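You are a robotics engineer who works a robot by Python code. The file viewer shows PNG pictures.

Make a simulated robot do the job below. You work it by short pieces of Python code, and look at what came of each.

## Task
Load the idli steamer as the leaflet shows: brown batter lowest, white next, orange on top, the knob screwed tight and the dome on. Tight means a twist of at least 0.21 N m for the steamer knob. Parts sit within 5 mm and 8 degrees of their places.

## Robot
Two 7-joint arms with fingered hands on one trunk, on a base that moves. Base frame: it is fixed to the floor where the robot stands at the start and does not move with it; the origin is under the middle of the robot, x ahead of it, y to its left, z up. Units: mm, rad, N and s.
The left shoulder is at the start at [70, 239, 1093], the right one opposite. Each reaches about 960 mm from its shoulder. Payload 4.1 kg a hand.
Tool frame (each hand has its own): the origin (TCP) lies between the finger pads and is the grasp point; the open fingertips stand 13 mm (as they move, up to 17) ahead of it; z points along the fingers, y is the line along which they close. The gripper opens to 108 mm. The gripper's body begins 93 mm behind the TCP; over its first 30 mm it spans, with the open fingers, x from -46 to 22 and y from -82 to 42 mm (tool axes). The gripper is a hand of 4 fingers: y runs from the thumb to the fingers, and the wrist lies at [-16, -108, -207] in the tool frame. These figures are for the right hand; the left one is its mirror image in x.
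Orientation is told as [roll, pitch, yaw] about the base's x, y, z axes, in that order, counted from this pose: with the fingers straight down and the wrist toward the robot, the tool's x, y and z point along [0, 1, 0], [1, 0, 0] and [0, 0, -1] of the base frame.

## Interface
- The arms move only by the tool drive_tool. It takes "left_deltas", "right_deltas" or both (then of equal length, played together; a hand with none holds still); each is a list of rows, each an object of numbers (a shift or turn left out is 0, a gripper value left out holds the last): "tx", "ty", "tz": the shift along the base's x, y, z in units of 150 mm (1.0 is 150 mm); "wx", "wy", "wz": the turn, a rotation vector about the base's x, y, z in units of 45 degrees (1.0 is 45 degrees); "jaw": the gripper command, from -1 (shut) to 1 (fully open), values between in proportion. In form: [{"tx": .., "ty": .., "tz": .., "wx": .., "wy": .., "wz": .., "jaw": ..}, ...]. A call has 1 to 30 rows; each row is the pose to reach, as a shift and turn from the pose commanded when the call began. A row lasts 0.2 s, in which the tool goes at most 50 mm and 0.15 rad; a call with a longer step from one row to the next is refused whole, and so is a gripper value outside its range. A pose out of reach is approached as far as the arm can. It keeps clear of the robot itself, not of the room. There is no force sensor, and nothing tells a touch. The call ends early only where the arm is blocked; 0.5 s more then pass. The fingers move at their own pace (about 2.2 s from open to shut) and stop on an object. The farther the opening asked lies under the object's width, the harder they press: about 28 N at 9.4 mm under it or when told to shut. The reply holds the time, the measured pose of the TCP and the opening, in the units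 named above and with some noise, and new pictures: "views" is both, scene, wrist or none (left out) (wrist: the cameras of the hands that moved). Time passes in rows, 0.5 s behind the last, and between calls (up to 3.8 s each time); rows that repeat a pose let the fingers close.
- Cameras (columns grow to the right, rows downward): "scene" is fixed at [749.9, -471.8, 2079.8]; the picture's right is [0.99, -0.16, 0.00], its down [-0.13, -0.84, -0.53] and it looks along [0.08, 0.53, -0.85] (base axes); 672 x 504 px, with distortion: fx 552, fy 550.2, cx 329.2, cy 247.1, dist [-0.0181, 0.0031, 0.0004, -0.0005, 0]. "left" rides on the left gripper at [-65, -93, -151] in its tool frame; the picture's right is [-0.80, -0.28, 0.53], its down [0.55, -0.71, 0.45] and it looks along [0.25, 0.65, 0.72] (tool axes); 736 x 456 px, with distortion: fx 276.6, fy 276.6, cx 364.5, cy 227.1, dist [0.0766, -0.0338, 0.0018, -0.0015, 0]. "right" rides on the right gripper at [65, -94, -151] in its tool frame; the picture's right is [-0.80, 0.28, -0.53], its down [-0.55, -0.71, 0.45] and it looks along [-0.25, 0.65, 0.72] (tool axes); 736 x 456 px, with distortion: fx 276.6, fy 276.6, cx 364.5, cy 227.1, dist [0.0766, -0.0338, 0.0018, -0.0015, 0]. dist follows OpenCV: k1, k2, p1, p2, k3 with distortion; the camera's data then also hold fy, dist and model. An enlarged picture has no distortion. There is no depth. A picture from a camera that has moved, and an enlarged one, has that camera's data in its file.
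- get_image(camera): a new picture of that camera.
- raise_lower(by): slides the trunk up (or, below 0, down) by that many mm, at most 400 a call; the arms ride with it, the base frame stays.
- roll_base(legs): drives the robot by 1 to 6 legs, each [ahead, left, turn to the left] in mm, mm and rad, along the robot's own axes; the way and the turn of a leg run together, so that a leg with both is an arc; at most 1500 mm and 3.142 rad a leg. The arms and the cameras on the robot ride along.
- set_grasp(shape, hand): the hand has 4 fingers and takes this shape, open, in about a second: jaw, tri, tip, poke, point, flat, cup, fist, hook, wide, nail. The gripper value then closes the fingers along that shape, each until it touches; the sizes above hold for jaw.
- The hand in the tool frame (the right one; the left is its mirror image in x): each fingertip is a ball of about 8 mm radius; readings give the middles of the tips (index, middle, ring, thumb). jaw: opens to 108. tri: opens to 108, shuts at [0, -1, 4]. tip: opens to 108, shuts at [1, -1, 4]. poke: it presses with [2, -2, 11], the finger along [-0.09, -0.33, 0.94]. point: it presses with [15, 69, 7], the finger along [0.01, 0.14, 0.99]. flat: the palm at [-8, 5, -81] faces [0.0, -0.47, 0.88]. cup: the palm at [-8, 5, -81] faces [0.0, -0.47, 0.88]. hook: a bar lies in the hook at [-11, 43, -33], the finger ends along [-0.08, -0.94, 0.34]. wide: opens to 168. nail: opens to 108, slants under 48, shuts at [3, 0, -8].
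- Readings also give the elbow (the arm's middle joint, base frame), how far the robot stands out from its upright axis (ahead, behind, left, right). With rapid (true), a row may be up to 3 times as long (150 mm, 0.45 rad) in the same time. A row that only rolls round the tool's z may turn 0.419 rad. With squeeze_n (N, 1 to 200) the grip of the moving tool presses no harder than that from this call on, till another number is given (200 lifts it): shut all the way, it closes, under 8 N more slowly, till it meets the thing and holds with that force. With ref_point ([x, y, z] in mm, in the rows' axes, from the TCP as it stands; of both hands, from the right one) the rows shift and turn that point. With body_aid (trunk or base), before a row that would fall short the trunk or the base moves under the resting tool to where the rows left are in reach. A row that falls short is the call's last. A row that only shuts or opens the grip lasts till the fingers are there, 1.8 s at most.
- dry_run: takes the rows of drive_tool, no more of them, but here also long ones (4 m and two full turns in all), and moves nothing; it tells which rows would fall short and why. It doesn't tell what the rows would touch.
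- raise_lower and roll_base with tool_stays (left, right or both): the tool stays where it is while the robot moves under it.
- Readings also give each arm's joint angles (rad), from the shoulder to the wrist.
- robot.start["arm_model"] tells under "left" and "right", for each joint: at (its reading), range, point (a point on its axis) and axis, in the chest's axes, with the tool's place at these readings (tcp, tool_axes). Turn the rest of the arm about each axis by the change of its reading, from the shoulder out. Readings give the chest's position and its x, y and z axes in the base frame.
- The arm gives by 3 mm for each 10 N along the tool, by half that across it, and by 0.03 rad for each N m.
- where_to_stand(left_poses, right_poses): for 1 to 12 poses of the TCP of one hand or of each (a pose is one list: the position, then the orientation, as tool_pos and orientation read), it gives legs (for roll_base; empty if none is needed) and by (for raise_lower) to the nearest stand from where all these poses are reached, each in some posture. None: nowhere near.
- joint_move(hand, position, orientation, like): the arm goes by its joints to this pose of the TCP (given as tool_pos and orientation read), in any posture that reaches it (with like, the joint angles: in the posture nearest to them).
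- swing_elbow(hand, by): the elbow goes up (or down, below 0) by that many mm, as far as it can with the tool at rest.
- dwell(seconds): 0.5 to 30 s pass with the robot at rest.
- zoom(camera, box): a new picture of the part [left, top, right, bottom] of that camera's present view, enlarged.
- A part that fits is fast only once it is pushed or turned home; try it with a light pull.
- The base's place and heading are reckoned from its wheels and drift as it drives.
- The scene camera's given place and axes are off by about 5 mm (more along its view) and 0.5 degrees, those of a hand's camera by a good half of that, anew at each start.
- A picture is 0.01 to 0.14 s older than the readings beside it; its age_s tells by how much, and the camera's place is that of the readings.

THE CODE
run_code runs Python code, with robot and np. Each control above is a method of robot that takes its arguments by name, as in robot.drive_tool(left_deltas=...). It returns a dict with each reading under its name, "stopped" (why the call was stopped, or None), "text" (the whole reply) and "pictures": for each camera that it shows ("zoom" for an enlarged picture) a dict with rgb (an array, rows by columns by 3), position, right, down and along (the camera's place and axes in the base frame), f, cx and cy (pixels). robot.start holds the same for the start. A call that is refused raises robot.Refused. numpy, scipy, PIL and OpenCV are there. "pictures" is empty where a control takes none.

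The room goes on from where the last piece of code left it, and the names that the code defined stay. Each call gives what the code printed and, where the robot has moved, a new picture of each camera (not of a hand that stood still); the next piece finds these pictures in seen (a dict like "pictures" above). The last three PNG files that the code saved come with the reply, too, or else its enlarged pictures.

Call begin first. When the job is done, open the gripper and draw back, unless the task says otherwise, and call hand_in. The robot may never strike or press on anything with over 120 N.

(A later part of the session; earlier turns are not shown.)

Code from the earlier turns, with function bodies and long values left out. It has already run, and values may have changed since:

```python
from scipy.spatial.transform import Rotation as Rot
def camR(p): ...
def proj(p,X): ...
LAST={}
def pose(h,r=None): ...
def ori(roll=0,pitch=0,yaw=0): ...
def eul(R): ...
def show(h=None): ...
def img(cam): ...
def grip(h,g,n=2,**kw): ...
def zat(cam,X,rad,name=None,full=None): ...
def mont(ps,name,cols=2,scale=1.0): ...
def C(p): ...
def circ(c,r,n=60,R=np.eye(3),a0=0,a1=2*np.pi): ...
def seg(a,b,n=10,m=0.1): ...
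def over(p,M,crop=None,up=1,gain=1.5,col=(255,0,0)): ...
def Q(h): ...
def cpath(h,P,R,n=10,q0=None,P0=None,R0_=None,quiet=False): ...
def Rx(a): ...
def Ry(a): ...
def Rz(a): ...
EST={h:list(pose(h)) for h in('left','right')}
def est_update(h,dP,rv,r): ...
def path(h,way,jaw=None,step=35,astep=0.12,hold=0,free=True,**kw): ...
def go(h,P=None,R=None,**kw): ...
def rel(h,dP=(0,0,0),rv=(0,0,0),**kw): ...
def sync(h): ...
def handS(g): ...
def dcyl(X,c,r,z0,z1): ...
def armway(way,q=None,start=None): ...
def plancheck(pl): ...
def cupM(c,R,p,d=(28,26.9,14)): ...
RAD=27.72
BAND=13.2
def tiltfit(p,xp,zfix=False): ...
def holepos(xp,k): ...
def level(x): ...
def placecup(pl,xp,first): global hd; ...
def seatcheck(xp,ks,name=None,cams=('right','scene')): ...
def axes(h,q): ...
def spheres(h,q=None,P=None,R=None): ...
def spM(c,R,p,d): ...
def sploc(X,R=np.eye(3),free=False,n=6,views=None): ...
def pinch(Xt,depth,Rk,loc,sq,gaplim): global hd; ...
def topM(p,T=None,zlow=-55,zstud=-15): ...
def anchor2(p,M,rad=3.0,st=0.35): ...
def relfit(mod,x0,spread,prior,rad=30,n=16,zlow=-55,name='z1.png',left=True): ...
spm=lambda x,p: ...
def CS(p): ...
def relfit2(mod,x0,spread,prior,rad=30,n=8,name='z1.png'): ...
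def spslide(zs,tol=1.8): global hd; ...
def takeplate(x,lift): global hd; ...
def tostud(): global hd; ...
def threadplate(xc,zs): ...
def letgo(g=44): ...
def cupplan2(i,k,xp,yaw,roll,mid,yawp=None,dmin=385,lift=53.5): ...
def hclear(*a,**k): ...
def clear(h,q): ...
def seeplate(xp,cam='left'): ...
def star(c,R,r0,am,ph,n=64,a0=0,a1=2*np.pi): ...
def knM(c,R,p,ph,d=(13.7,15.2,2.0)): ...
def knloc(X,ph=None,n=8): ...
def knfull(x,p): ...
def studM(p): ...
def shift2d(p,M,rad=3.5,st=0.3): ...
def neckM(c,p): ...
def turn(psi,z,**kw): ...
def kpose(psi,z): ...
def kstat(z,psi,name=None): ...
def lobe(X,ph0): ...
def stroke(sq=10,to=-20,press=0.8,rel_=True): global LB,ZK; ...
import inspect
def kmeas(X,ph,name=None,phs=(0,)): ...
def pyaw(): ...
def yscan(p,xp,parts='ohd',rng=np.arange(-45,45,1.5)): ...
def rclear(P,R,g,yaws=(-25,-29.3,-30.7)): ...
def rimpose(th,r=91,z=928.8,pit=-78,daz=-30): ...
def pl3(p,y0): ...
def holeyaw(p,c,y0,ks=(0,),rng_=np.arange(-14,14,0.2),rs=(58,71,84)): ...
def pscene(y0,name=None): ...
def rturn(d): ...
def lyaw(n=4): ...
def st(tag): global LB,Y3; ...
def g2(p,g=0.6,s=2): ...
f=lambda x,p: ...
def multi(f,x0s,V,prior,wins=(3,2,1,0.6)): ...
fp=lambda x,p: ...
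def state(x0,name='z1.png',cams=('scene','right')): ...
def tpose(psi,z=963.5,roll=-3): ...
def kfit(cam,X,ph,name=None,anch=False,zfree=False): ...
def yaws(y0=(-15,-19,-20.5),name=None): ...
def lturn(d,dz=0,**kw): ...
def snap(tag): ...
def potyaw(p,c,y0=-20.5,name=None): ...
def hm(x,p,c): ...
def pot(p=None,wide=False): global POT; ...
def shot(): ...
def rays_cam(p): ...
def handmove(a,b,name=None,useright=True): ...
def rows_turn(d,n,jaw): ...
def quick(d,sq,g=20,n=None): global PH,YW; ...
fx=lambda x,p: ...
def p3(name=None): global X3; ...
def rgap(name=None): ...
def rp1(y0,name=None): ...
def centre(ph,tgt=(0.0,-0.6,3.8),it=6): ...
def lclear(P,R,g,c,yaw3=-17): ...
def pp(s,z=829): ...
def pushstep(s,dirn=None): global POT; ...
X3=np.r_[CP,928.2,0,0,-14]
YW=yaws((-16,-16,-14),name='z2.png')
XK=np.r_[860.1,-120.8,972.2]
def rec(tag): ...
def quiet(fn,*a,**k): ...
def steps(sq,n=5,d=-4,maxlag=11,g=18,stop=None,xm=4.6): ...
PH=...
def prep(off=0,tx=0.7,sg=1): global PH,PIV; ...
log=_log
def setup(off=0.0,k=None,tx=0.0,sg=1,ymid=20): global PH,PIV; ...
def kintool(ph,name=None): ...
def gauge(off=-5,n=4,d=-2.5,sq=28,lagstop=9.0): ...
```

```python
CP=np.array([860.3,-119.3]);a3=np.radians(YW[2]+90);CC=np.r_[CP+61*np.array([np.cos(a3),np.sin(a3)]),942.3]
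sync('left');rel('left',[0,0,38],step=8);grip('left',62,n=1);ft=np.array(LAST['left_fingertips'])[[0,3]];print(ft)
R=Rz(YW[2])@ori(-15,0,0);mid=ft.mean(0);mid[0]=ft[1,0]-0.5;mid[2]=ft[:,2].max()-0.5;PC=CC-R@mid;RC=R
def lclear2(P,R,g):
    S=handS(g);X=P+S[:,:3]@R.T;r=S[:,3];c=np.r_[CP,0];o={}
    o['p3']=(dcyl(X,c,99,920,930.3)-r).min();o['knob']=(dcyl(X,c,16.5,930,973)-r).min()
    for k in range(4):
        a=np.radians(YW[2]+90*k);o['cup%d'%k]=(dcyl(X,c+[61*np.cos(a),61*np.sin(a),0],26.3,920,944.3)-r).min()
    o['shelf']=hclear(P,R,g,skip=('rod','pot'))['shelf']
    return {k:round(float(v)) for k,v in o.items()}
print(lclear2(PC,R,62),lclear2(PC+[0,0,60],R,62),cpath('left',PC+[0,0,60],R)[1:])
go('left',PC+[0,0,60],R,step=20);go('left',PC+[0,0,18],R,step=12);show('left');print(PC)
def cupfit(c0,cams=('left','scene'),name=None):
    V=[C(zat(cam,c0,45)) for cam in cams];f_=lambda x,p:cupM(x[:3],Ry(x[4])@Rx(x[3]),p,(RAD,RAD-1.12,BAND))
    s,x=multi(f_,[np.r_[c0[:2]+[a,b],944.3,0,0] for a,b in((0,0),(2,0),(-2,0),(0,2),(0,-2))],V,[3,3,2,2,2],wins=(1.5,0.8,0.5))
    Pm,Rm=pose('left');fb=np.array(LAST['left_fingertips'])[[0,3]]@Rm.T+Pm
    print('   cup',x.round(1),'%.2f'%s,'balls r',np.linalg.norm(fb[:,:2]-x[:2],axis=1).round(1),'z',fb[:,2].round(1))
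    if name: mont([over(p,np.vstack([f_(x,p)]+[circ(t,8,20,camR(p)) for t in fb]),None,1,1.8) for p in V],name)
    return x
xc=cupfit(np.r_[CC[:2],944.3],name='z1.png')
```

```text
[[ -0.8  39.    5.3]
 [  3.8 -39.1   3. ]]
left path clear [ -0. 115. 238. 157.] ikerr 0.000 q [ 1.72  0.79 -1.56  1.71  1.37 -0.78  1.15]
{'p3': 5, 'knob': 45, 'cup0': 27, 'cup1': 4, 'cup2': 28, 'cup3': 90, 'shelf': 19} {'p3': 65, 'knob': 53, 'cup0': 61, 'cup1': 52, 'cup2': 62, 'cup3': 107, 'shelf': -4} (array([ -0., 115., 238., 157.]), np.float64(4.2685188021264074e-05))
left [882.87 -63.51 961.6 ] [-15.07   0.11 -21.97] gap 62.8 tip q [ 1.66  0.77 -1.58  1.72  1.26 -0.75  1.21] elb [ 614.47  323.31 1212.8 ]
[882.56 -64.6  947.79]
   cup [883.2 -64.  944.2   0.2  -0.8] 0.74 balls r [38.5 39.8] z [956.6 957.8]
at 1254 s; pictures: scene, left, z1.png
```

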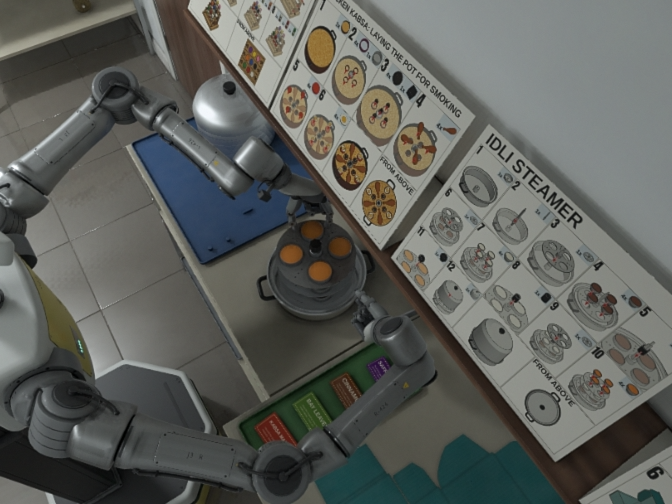

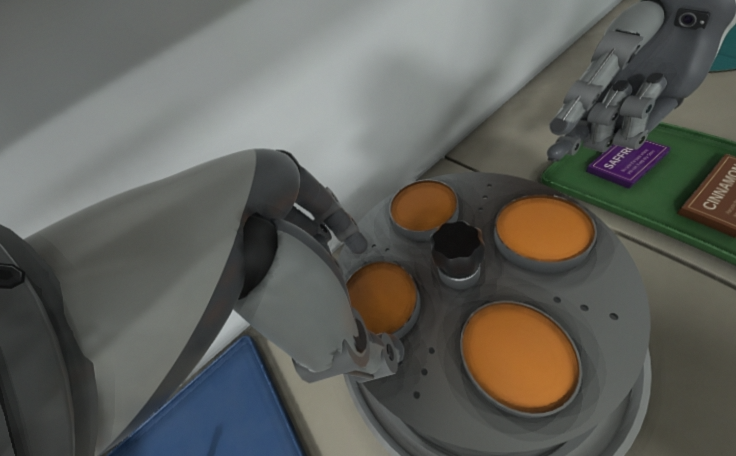

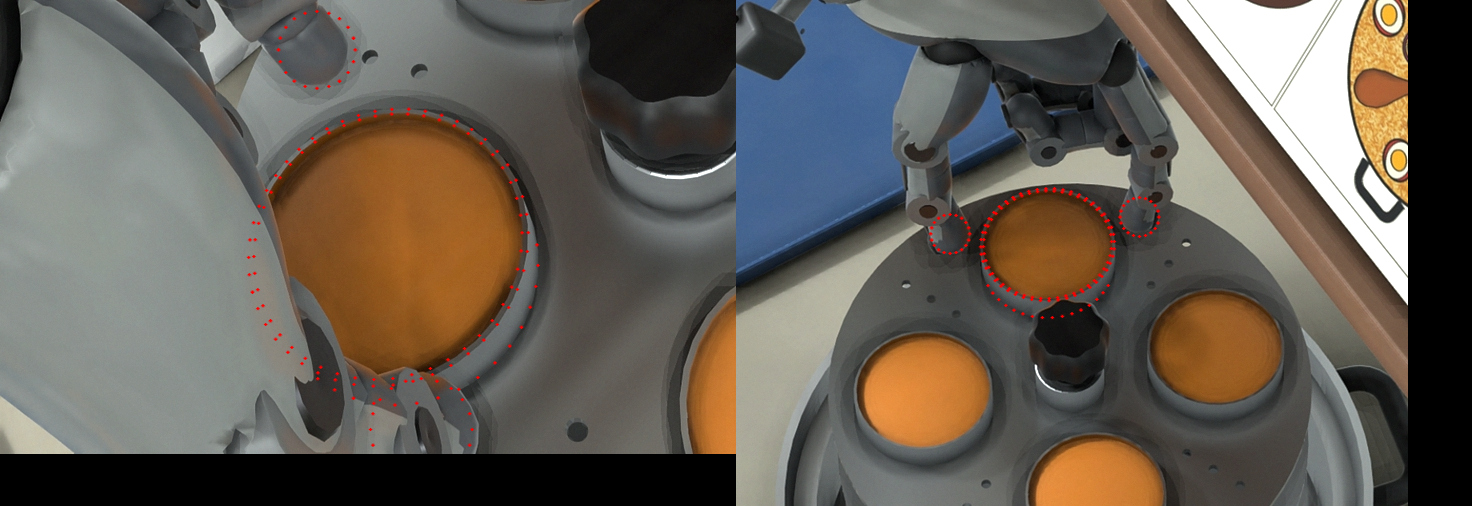

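```python
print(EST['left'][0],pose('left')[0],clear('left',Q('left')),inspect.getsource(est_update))
S=spheres('left',Q('left'));cl=np.hypot(np.maximum(864-S[:,0],0),np.maximum(1200-S[:,2],0))-S[:,3];i=np.argsort(cl)[:3];print(S[i],cl[i],i)
Wc=S[4,:3]
pS=C(zat('scene',Wc+[30,0,10],110));pR=C(zat('right',Wc+[30,0,0],130)) if (Wc-C(img('right'))['position'])@C(img('right'))['along']>50 and 0<proj(C(img('right')),Wc)[0][1]<456 else None
Mx=np.vstack([seg([866,-200,1203],[866,200,1203],80,0),circ(Wc,56,40,camR(pS))])
mont([over(pS,Mx,None,1,1.6)]+([over(pR,Mx,None,1,1.6)] if pR else []),'z1.png')
```

```text
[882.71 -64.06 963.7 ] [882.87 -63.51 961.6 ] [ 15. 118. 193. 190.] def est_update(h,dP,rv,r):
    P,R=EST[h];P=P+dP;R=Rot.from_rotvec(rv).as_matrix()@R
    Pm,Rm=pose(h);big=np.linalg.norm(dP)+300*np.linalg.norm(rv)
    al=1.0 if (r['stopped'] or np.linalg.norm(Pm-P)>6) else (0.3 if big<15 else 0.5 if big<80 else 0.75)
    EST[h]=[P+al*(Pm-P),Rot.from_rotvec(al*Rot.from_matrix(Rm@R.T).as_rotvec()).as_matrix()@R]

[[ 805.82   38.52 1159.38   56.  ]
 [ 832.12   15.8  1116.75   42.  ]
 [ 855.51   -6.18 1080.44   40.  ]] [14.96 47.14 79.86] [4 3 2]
at 1254 s; pictures: z1.png
```

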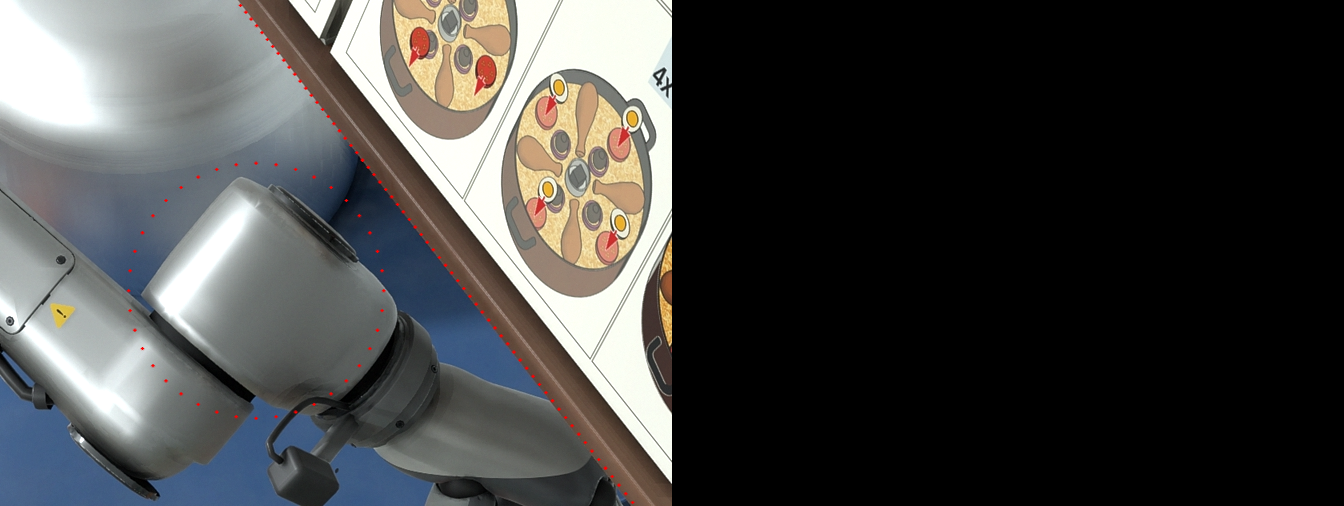

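```python
rel('left',[0,0,-9],step=5);xc=cupfit(xc[:3],('left',))
Pm,Rm=pose('left');fb=np.array(LAST['left_fingertips'])[[0,3]]@Rm.T+Pm;dz=(xc[2]-1.5)-fb[:,2].mean();print('dz',dz)
rel('left',[0,0,np.clip(dz,-8,0)],step=3,free=False);xc=cupfit(xc[:3],('left',),'z2.png')
KREF=None
def log2(tag):
    global YW,PH
    YW=quiet(yaws,YW);Xn,ph,s,p,Mk=kfit('scene',XK,PH,anch=True);x=quiet(p3)
    print(tag,'plates',np.round(YW,1),'scene p3 %.1f'%x[5],x[:2].round(1),'knob %.1f'%ph)
X3[5]=YW[2];log2('start');tg=RC[:,1].copy();tg[2]=0;y30=YW[2];sm=0
for i in range(7):
    rel('left',tg*(2.5 if i==0 else 1.5),free=False);sm+=2.5 if i==0 else 1.5;log2('push %.1f'%sm);xc2=cupfit(xc[:3]+tg*max(0,sm-5),('left',),'z1.png')
    if YW[2]<y30-2.0 or abs(xc2[2]-xc[2])>2.5 or np.abs(xc2[3:]).max()>4: break
A=shot();rel('left',-tg*5,step=2.5,free=False);log2('released');xc2=cupfit(xc2[:3],('left','scene'),'z3.png')
```

```text
cup [883.  -63.3 944.1  -0.1  -0.9] 0.65 balls r [39.6 38.6] z [947.4 948.8]
dz -5.542760603174997
   cup [883.9 -63.3 942.7  -0.7  -1.2] 0.64 balls r [38.1 40.2] z [942.8 944. ]
start plates [-22.2 -23.  -22.1] scene p3 -22.3 [ 860.6 -117.8] knob -66.1
push 2.5 plates [-22.2 -22.9 -22.1] scene p3 -22.3 [ 860.6 -117.7] knob -65.8
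   cup [883.7 -62.5 943.7   0.3  -0.8] 0.60 balls r [41.5 36.9] z [942.5 943.9]
push 4.0 plates [-22.1 -22.9 -22. ] scene p3 -21.9 [ 860.5 -118.1] knob -65.4
   cup [884.1 -62.1 942.8  -0.3  -1. ] 0.57 balls r [42.7 35.8] z [943.  944.4]
push 5.5 plates [-22.2 -22.9 -22.1] scene p3 -22.3 [ 860.6 -117.8] knob -65.6
   cup [885.1 -62.9 942.8  -0.   -1. ] 0.60 balls r [42.6 35.9] z [942.  943.2]
push 7.0 plates [-22.3 -23.1 -22.2] scene p3 -22.5 [ 860.8 -117.9] knob -65.5
   cup [885.2 -63.1 942.9  -0.1  -0.9] 0.59 balls r [44.3 35.1] z [942.1 943.2]
push 8.5 plates [-22.5 -23.3 -22.5] scene p3 -22.7 [ 860.9 -117.9] knob -65.8
   cup [885.8 -63.  945.    1.6   2.7] 0.58 balls r [44.1 35.3] z [942.9 944. ]
push 10.0 plates [-22.7 -23.6 -22.9] scene p3 -23.1 [ 861.  -117.9] knob -66.2
   cup [887.  -65.1 944.1   8.1   1.5] 0.52 balls r [44.3 34.9] z [942.9 944. ]
released plates [-22.6 -23.8 -22.9] scene p3 -23.1 [ 860.9 -117.8] knob -66.0
   cup [885.7 -63.9 943.9   1.6   1.4] 0.74 balls r [41.7 34.8] z [942.2 945. ]
at 1260 s; pictures: scene, left, z2.png, z1.png, z3.png
```

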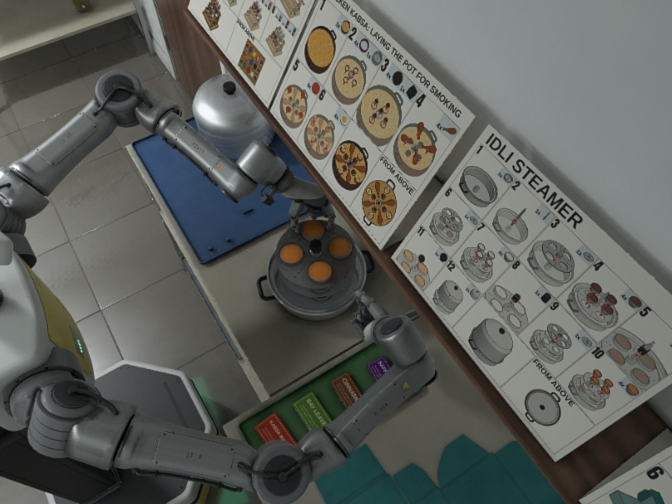

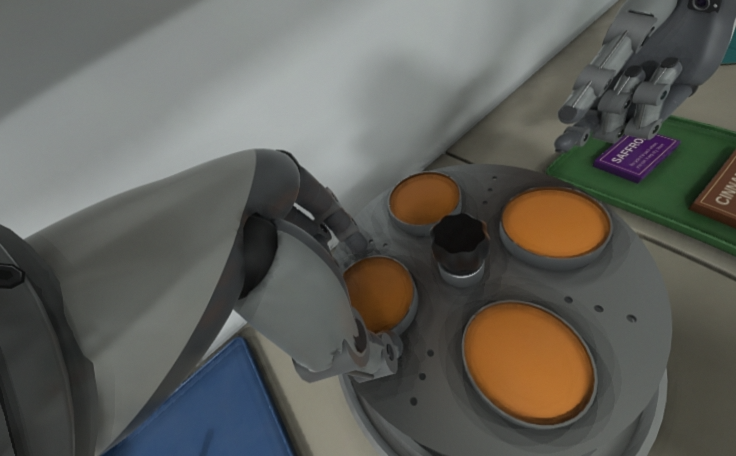

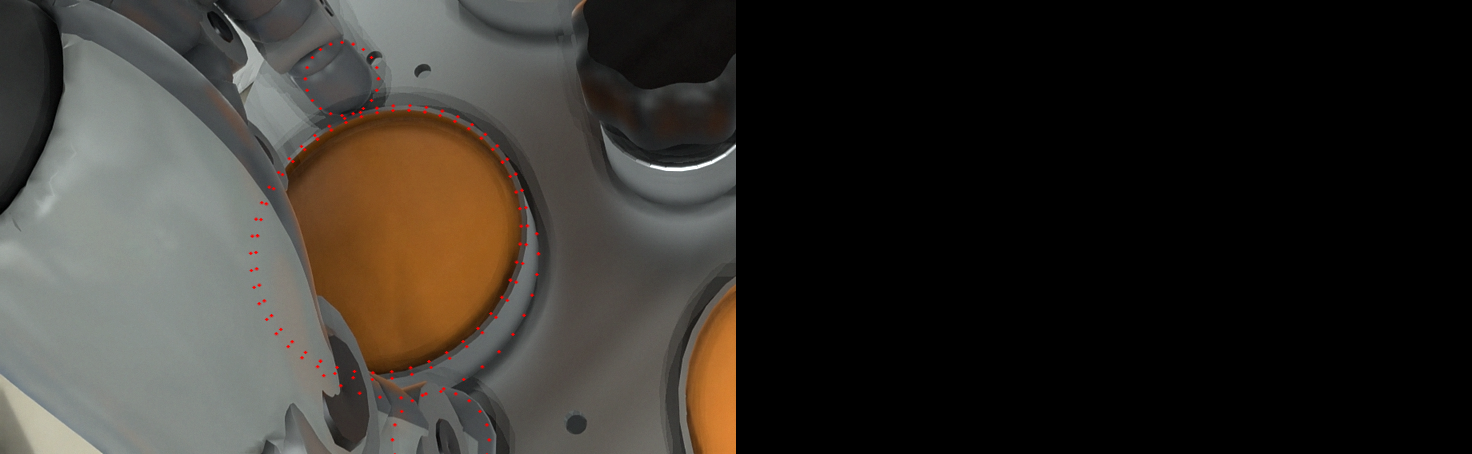

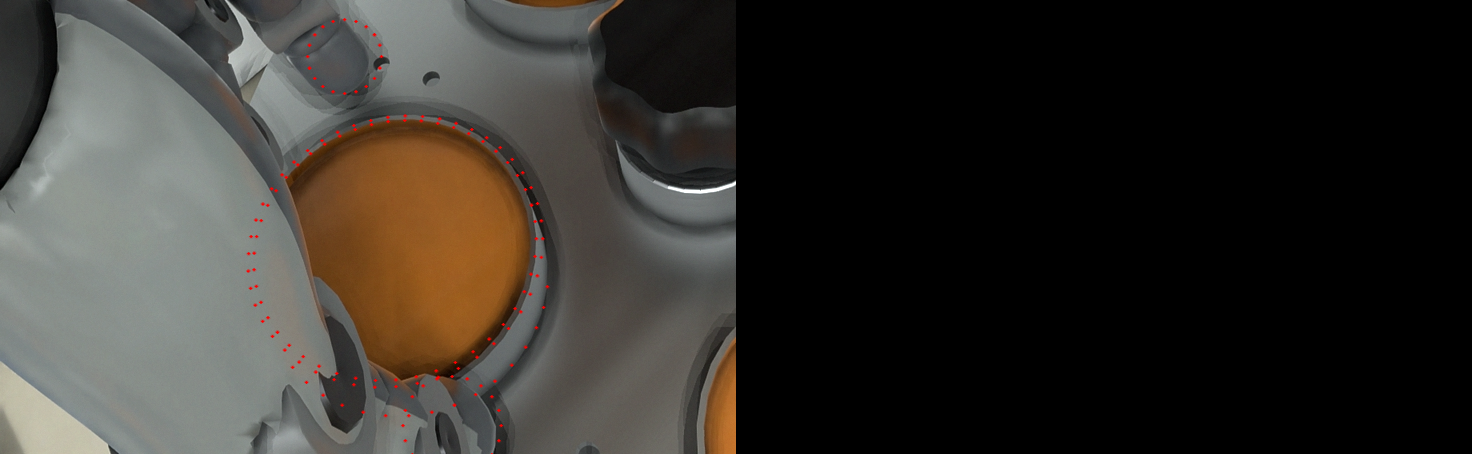

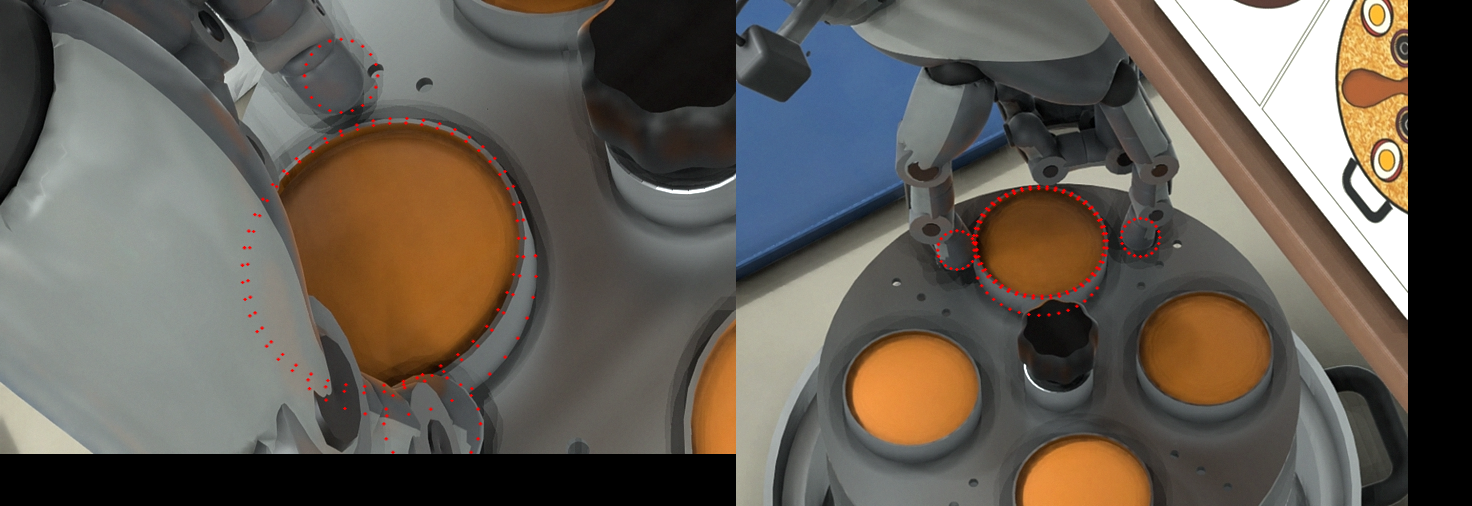

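```python
rel('left',-tg*3.0,free=False);log2('clear');xc=cupfit(np.r_[885.0,-63.9,944.3],('left','scene'))
Pm,Rm=pose('left');fb=np.array(LAST['left_fingertips'])[[0,3]]@Rm.T+Pm;e=xc[:3]-fb.mean(0);e-=RC[:,0]*0;e[2]=np.clip(xc[2]-2.5-fb[:,2].mean(),-1.5,1.5);print('e',e)
e=e+np.r_[RC[:2,0]*1.2,0]
if np.linalg.norm(e)>1.2: rel('left',e,free=False);xc=cupfit(xc[:3],('left','scene'))
grip('left',40,n=1,squeeze_n=8);log2('pinched');xc2=cupfit(xc[:3],('left','scene'),'z1.png');print(LAST['left_finger_gap'],LAST['left_fingertips'])
```

```text
clear plates [-22.3 -23.4 -22.5] scene p3 -22.7 [ 860.8 -117.9] knob -65.8
   cup [884.7 -63.7 943.3   0.4  -0.4] 0.70 balls r [40.4 34.9] z [941.9 943.2]
e [-1.63  3.03 -1.5 ]
   cup [884.5 -62.7 942.7  -0.1  -0.9] 0.78 balls r [36.5 40.6] z [942.5 943.8]
pinched plates [-20.7 -21.9 -21.1] scene p3 -21.2 [ 860.1 -118.1] knob -65.4
   cup [880.9 -62.3 944.1   0.4   1.1] 0.62 balls r [32.3 33.8] z [943.6 943.7]
50.9 [[-0.3, 31.1, 4.0], [9.1, -4.1, -57.4], [26.7, -7.7, -64.8], [3.1, -34.8, 3.1]]
at 1263 s; pictures: scene, left, z1.png
```

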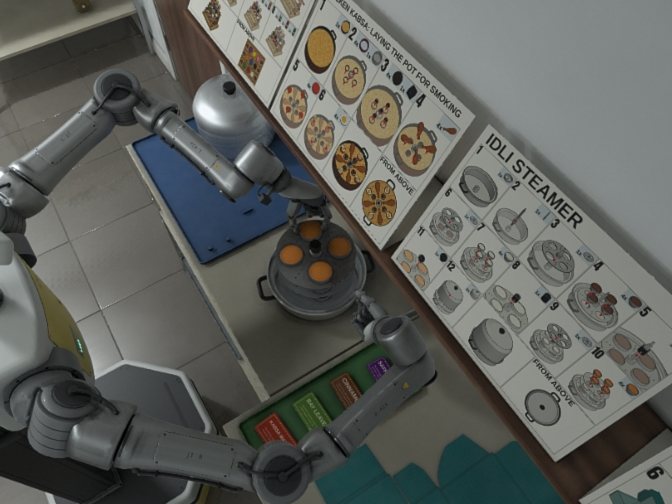

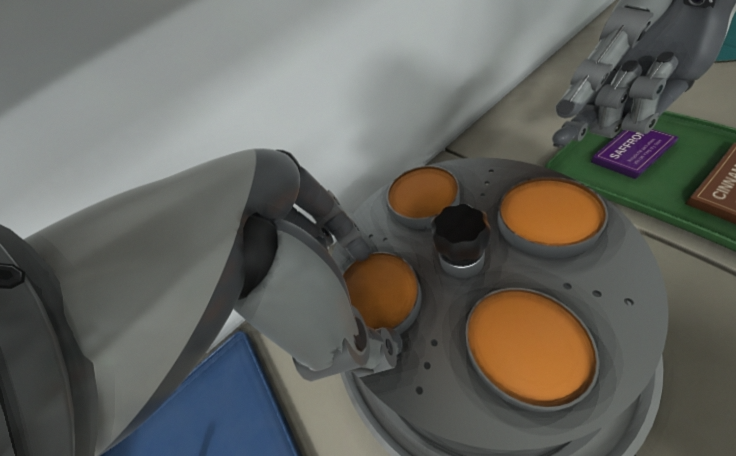

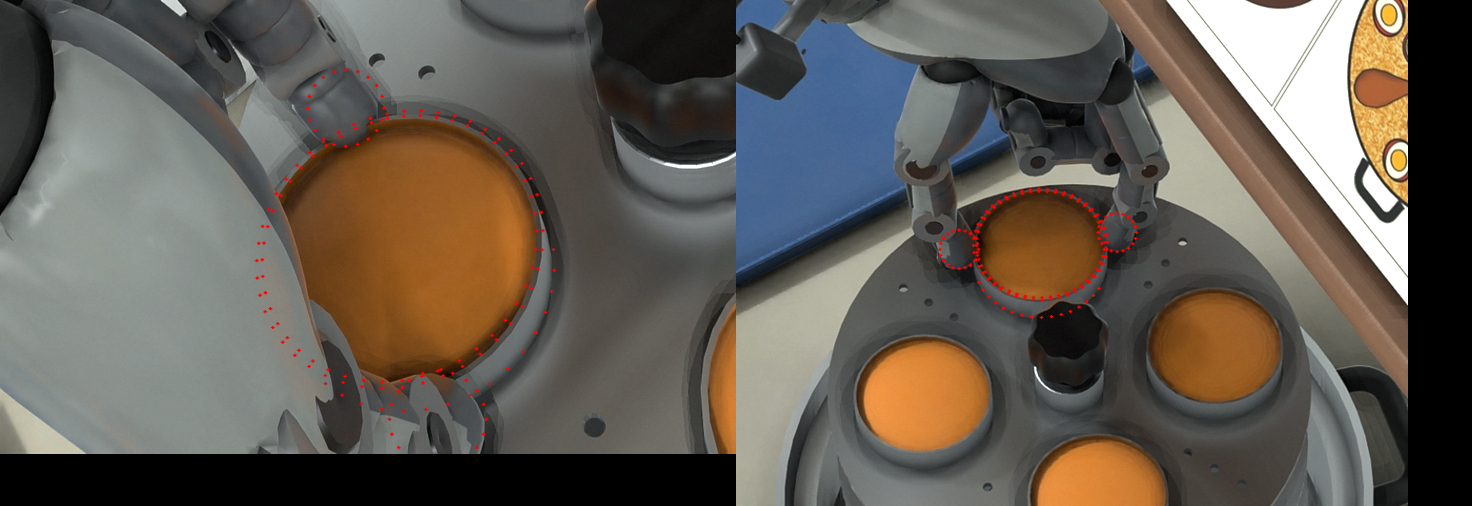

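```python
def log2(tag):
    global YW,PH
    YW=quiet(yaws,YW);Xn,ph,s,p,Mk=kfit('scene',XK,PH,anch=True);kt,ph2=quiet(kintool,PH);PH=ph2;x=quiet(p3)
    print(tag,'plates',np.round(YW,1),'scene p3 %.1f'%x[5],x[:2].round(1),'knob %.1f / %.1f'%(ph,ph2),'read-cmd',((pose('left')[0]-EST['left'][0])@RC).round(1))
log2('start');sm=0
for i in range(6):
    rel('left',tg*1.5,free=False);sm+=1.5;log2('push %.1f'%sm);xc2=cupfit(xc2[:3]+tg*1.2,('left','scene'),'z1.png')
    if YW[2]<-25.3 or xc2[2]>946.5 or np.abs(xc2[3:]).max()>6: break
```

```text
start plates [-20.7 -22.  -21. ] scene p3 -21.2 [ 860.  -118.1] knob -65.5 / -63.9 read-cmd [-1.2 -0.6 -0.1]
push 1.5 plates [-20.9 -22.1 -21. ] scene p3 -21.3 [ 860.7 -118.2] knob -65.4 / -63.7 read-cmd [-0.7 -1.2  0.6]
   cup [881.7 -61.9 943.7   1.4   1.6] 0.67 balls r [32.6 34.3] z [942.7 943.5]
push 3.0 plates [-21.  -22.1 -21.3] scene p3 -21.5 [ 860.6 -118.2] knob -64.6 / -63.8 read-cmd [-1.7 -0.1  0.4]
   cup [883.1 -62.4 943.   -0.9  -0.5] 0.67 balls r [33.8 33.1] z [943.1 943.9]
push 4.5 plates [-21.1 -22.2 -21.6] scene p3 -21.8 [ 860.7 -118.2] knob -65.6 / -63.9 read-cmd [-0.8 -1.4  0. ]
   cup [884.3 -62.9 942.8  -0.3   0.6] 0.64 balls r [32.6 34.4] z [943.3 944.1]
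push 6.0 plates [-21.8 -22.9 -22.2] scene p3 -22.3 [ 861.  -118.3] knob -65.6 / -64.4 read-cmd [-2.2 -0.2  1. ]
   cup [885.4 -63.3 943.2  -0.3   0.4] 0.67 balls r [34.3 32.7] z [942.7 943.5]
push 7.5 plates [-22.  -23.1 -22.5] scene p3 -22.6 [ 861.1 -118.4] knob -65.8 / -64.5 read-cmd [-1.5 -1.2  0.1]
   cup [885.4 -63.9 943.5   0.4  -0.8] 0.64 balls r [33.5 32.5] z [942.2 944.2]
push 9.0 plates [-22.3 -23.5 -22.9] scene p3 -23.0 [ 861.2 -118.3] knob -66.2 / -64.9 read-cmd [-1.1 -1.5 -0.5]
   cup [885.8 -64.  943.4   0.2  -0.6] 0.67 balls r [33.8 32.9] z [943.9 944.8]
at 1266 s; pictures: scene, left, z1.png
```

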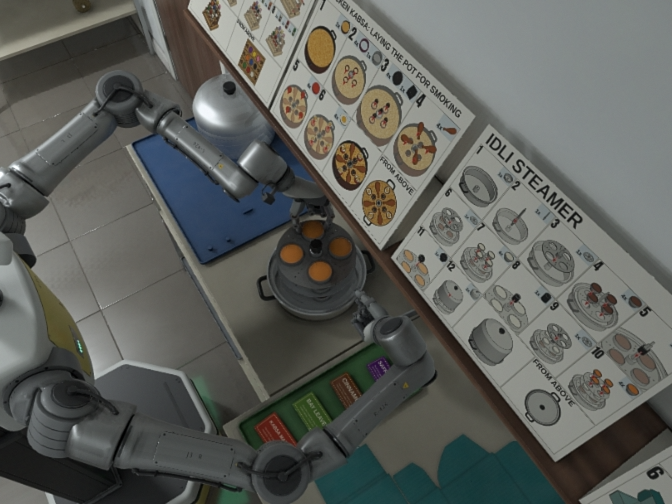

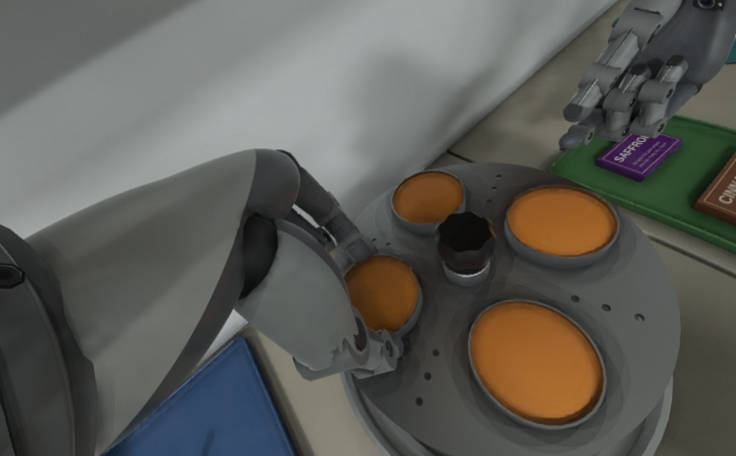

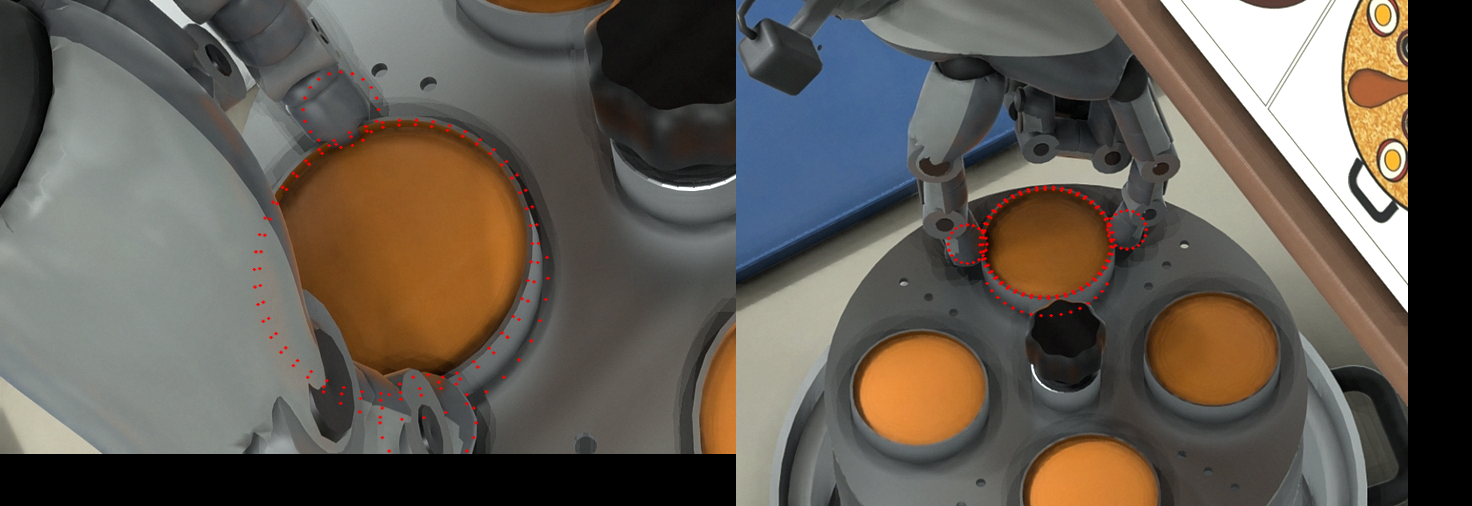

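```python
for i in range(5):
    rel('left',tg*1.5,free=False);sm+=1.5;log2('push %.1f'%sm);xc2=cupfit(xc2[:3]+tg*1.0,('left','scene'),'z1.png');print('   ',np.array(LAST['left_fingertips'])[[0,3]].tolist())
    if YW[2]<-26 or xc2[2]>946 or np.abs(xc2[3:]).max()>6: break
```

```text
push 10.5 plates [-22.5 -24.  -23.4] scene p3 -23.6 [ 861.4 -118. ] knob -66.7 / -65.1 read-cmd [ 0.  -1.1  0.2]
   cup [886.3 -64.1 943.6  -0.1  -0.2] 0.68 balls r [35.2 32.7] z [942.9 943.2]
    [[-0.7, 29.7, 3.9], [3.9, -37.8, 3.0]]
push 12.0 plates [-22.6 -24.4 -23.9] scene p3 -24.0 [ 861.3 -118.2] knob -67.1 / -65.7 read-cmd [-1.2 -2.2  1. ]
   cup [888.4 -64.3 944.   -0.3  -1. ] 0.63 balls r [31.5 34.1] z [942.6 942.7]
    [[-0.3, 27.6, 3.7], [3.9, -37.8, 3.0]]
push 13.5 plates [-22.6 -24.8 -24.4] scene p3 -24.2 [ 861.2 -118.6] knob -68.6 / -66.3 read-cmd [-0.2 -3.4  0.2]
   cup [887.2 -65.  944.1  -0.1  -0.4] 0.64 balls r [32.6 34.7] z [943.1 943.3]
    [[-0.3, 27.6, 3.7], [4.0, -39.2, 2.9]]
push 15.0 plates [-22.6 -25.1 -24.7] scene p3 -24.8 [ 861.3 -118.5] knob -69.2 / -66.6 read-cmd [-1.7 -3.   0.2]
   cup [887.5 -65.1 943.9  -0.5  -0.7] 0.65 balls r [33.3 33.8] z [941.9 944.6]
    [[0.3, 26.7, 5.1], [3.4, -40.2, 2.2]]
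push 16.5 plates [-22.7 -25.6 -25.3] scene p3 -25.5 [ 861.2 -118.3] knob -69.0 / -67.2 read-cmd [-1.1 -4.7 -0.8]
   cup [888.1 -65.8 944.9  -0.3   0. ] 0.67 balls r [32.3 35. ] z [942.8 945.5]
    [[0.3, 26.7, 5.1], [3.4, -40.2, 2.2]]
at 1269 s; pictures: scene, left, z1.png
```

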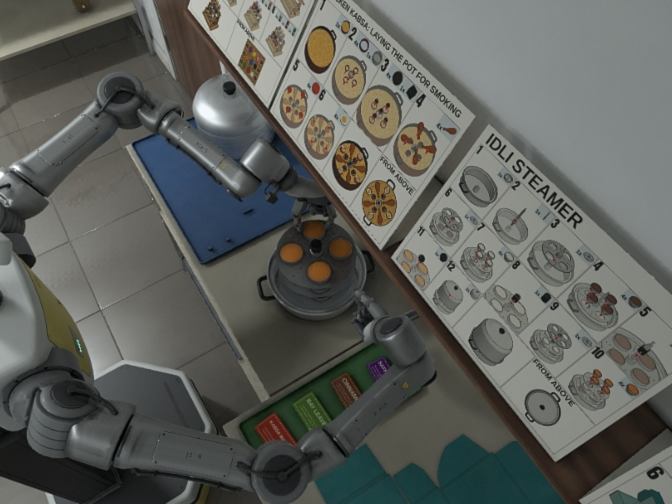

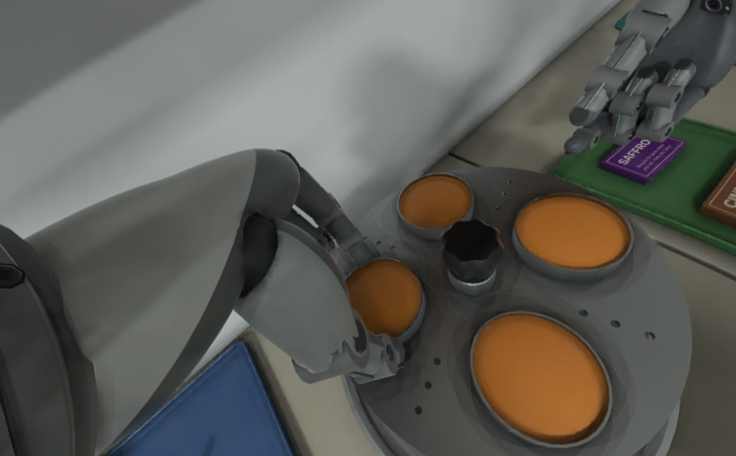

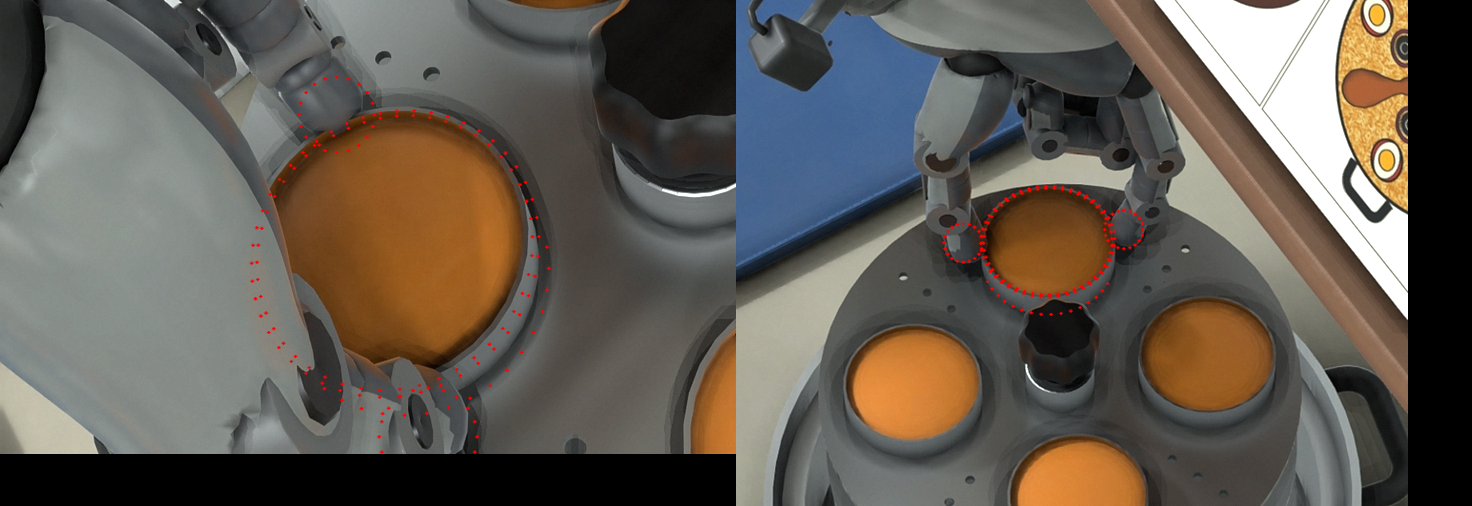

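```python
for i in range(3):
    rel('left',-tg*3.0,free=False);sm-=3;log2('back %.1f'%sm);xc2=cupfit(xc2[:3],('left','scene'));print('   ',np.array(LAST['left_fingertips'])[[0,3]].tolist())
    ft=np.array(LAST['left_fingertips'])[[0,3]]
    if ft[:,1].mean()>-2.6: break
grip('left',64,n=1,squeeze_n=8);log2('open');xc2=cupfit(xc2[:3],('left','scene'),'z1.png')
```

```text
back 13.5 plates [-22.6 -25.6 -25.1] scene p3 -25.2 [ 861.3 -118.3] knob -68.9 / -66.8 read-cmd [-0.1 -0.9 -0.7]
   cup [888.  -65.1 943.8  -0.2  -0.4] 0.65 balls r [35.4 32.9] z [943.3 943.5]
    [[0.5, 28.5, 4.2], [3.7, -39.3, 3.6]]
back 10.5 plates [-22.3 -25.2 -24.7] scene p3 -24.7 [ 861.3 -118.3] knob -68.9 / -66.6 read-cmd [-1.9 -0.9 -0.3]
   cup [887.5 -64.8 943.8  -0.4   0.5] 0.66 balls r [34.6 33.3] z [943.6 943.7]
    [[1.4, 30.2, 3.8], [4.3, -37.4, 3.3]]
back 7.5 plates [-22.  -24.8 -24.2] scene p3 -24.3 [ 861.1 -118.4] knob -68.2 / -66.3 read-cmd [-2.5 -0.7  0.6]
   cup [887.2 -64.3 942.3   0.2   1.4] 0.69 balls r [33.3 33.2] z [943.6 943.1]
    [[-0.2, 31.2, 3.6], [3.0, -35.2, 3.5]]
open plates [-21.8 -24.3 -23.7] scene p3 -23.9 [ 860.8 -118. ] knob -67.4 / -65.8 read-cmd [-2.6 -1.   0.6]
   cup [885.8 -64.2 943.    0.8   0.2] 0.73 balls r [43.4 37.9] z [942.  942.7]
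at 1273 s; pictures: scene, left, z1.png
```

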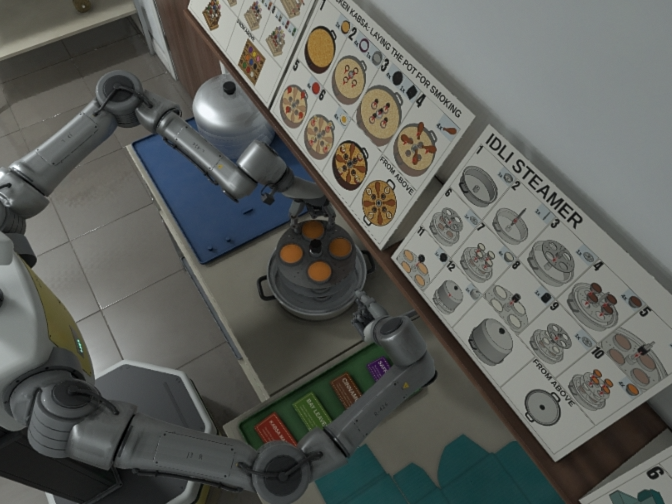

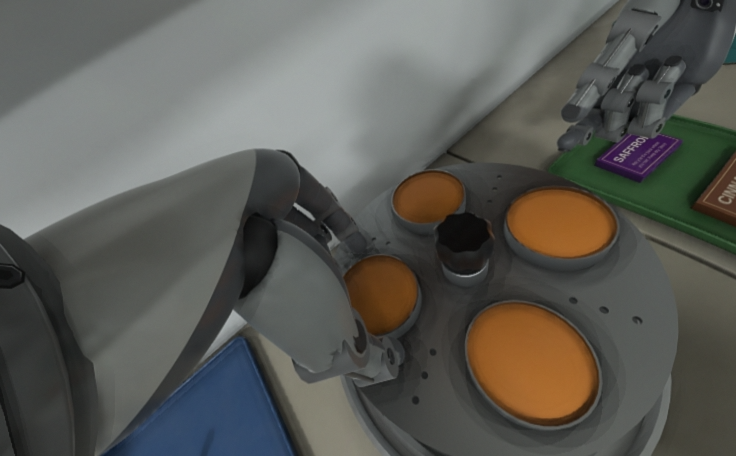

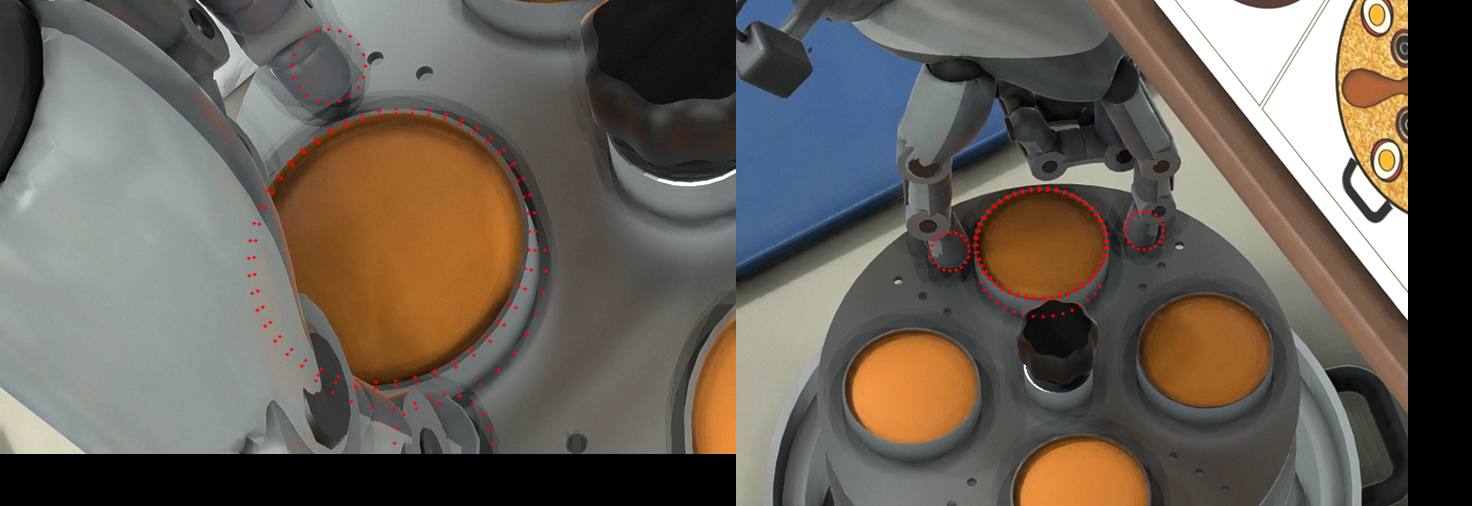

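```python
sync('left');P0,R0_=EST['left'][0].copy(),EST['left'][1].copy()
W=[(P0+[0,0,21],R0_),(P0+[-22,6,40],Rz(6)@R0_),(np.r_[848,-70,1000],Rz(-3)@ori(-6,0,0)),tpose(2,997)]
def wcl(W,g):
    Pa,Ra=EST['left'];res={}
    for P,R in W:
        rv=Rot.from_matrix(R@Ra.T).as_rotvec()
        for s in np.linspace(0,1,8):
            for k,v in lclear2(Pa+(P-Pa)*s,Rot.from_rotvec(rv*s).as_matrix()@Ra,g).items(): res[k]=min(res.get(k,999),v)
        Pa,Ra=P,R
    return res
c=wcl(W,64);a=armway(W);print(c,a)
if c['shelf']>=6 and c['knob']>8 and a[1][0]>8:
    path('left',W,step=10,astep=0.08);grip('left',42,n=1);show('left')
    go('left',*tpose(PH+22.5+45-5,985),step=10);go('left',*tpose(PH+22.5+45-5,964),step=6);kt,PH=kintool(PH,'z1.png')
```

```text
{'p3': 4, 'knob': 24, 'cup0': 28, 'cup1': 1, 'cup2': 30, 'cup3': 52, 'shelf': 0} (array([ 1.84,  0.54, -1.62,  1.69,  1.19, -1.21,  1.72]), array([  4., 109., 182., 148.]), np.float64(0.0))
at 1273 s; pictures: none, as the robot has not moved
```

```python
R1=Rz(0)@ori(-12,0,0);Pc=np.r_[xc2[:2],942.8];ft=np.array(LAST['left_fingertips'])[[0,3]];mid=ft.mean(0)
W=[(P0+[0,0,5],R0_),(Pc+[0,0,12]-R1@mid,R1),(Pc+[0,0,24]-R1@mid,R1),(np.r_[850,-66,1000],Rz(5)@ori(-6,0,0)),tpose(2,997)]
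c=wcl(W,64);a=armway(W);print(c,a)
if c['shelf']>=12 and c['knob']>8 and a[1][0]>12:
    path('left',W,step=10,astep=0.08);grip('left',42,n=1);show('left')
    go('left',*tpose(PH+22.5+45-5,985),step=10);go('left',*tpose(PH+22.5+45-5,964),step=6);kt,PH=kintool(PH,'z1.png')
```

```text
{'p3': 4, 'knob': 25, 'cup0': 28, 'cup1': 1, 'cup2': 19, 'cup3': 52, 'shelf': 11} (array([ 1.83,  0.54, -1.6 ,  1.69,  1.18, -1.23,  1.71]), array([ 15., 109., 178., 148.]), np.float64(0.0))
at 1273 s; pictures: none, as the robot has not moved
```

```python
path('left',W,step=10,astep=0.08);grip('left',42,n=1);show('left')
go('left',*tpose(PH+22.5+45-5,985),step=10);go('left',*tpose(PH+22.5+45-5,964),step=6);kt,PH=kintool(PH,'z1.png');show('left')
def log(tag):
    global PH,YW
    kt,PH=quiet(kintool,PH,'z1.png');YW=quiet(yaws,YW);y=eul(pose('left')[1])[2];l=(PH-y+45)%45-22.5
    print(tag,'| give %.2f knob %.1f plates'%(y-eul(EST['left'][1])[2],PH),np.round(YW,1),'| lag %.1f'%l,'kt',kt.round(1),'gap',LAST['left_finger_gap'],'lat',((pose('left')[0]-EST['left'][0])@EST['left'][1]).round(1));return kt,l
def gstroke(off=-5,tx=1.2,d=-2.5,sq=28,lagstop=10.5,ymin=-22):
    if not prep(off=off,tx=tx): return
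    log('open');grip('left',8,n=1,squeeze_n=sq);kt,l=log('closed');i=0
    while l<=lagstop and abs(kt[0]-0.7)<3 and eul(EST['left'][1])[2]+d>ymin:
        lturn(d);i+=1;kt,l=log(i)
    A=shot();grip('left',40,n=1);B=shot();x=handmove(A,B);log('open');print('twist %.2f N m'%(-np.radians(x[5])/0.03),'pot',*pot())
gstroke()
```

```text
left [ 861.57 -117.26  999.6 ] [-2.86 -0.17  2.04] gap 42.6 tip q [ 1.84  0.54 -1.61  1.7   1.18 -1.23  1.72] elb [ 627.4   223.74 1260.9 ]
   knob in tool [ 4.5 -0.3  3.8] lobe -65.8 rel -62.4 score 0.75
left [ 860.84 -122.82  966.7 ] [-2.98  0.17 -3.46] gap 40.7 tip q [ 1.78  0.54 -1.63  1.71  1.11 -1.16  1.67] elb [ 628.63  226.91 1237.3 ]
prep [ 1.7 -0.7  4.9]
open | give -0.28 knob -65.6 plates [-21.8 -24.4 -23.7] | lag 5.5 kt [ 1.7 -0.7  4.8] gap 40.7 lat [-0.1 -0.3 -2.6]
closed | give -0.22 knob -62.6 plates [-19.3 -21.8 -21.1] | lag 8.4 kt [ 1.5 -1.   3.5] gap 23.5 lat [-0.3 -0.5 -2.4]
1 | give -0.24 knob -64.0 plates [-20.5 -22.8 -21.9] | lag 9.5 kt [-0.2 -1.9  3.5] gap 23.4 lat [ 1.4  0.2 -2.7]
2 | give 0.08 knob -65.4 plates [-21.5 -23.8 -23. ] | lag 10.3 kt [-0.4 -1.4  3.8] gap 23.1 lat [ 1.7  0.1 -2.6]
3 | give 0.29 knob -67.0 plates [-22.3 -24.9 -24.2] | lag 11.0 kt [ 1.  -0.4  2.8] gap 23.1 lat [ 0.4 -0.7 -1.5]
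   hand moved mm [ 0.33 -0.14 -0.12] deg [-0.05 -0.06 -0.2 ] yaw sd 0.002 n 16916 | readings [ 0.4 -0.4 -0.1] [ 0.03 -0.05 -0.23]
open | give 0.06 knob -66.4 plates [-21.7 -24.3 -23.6] | lag 11.9 kt [ 2.5 -0.6  2.9] gap 41.8 lat [-0.1 -0.6 -1.4]
twist 0.12 N m pot [ 859.62 -120.06  -15.38] 0.74
at 1292 s; pictures: scene, left, z1.png
```

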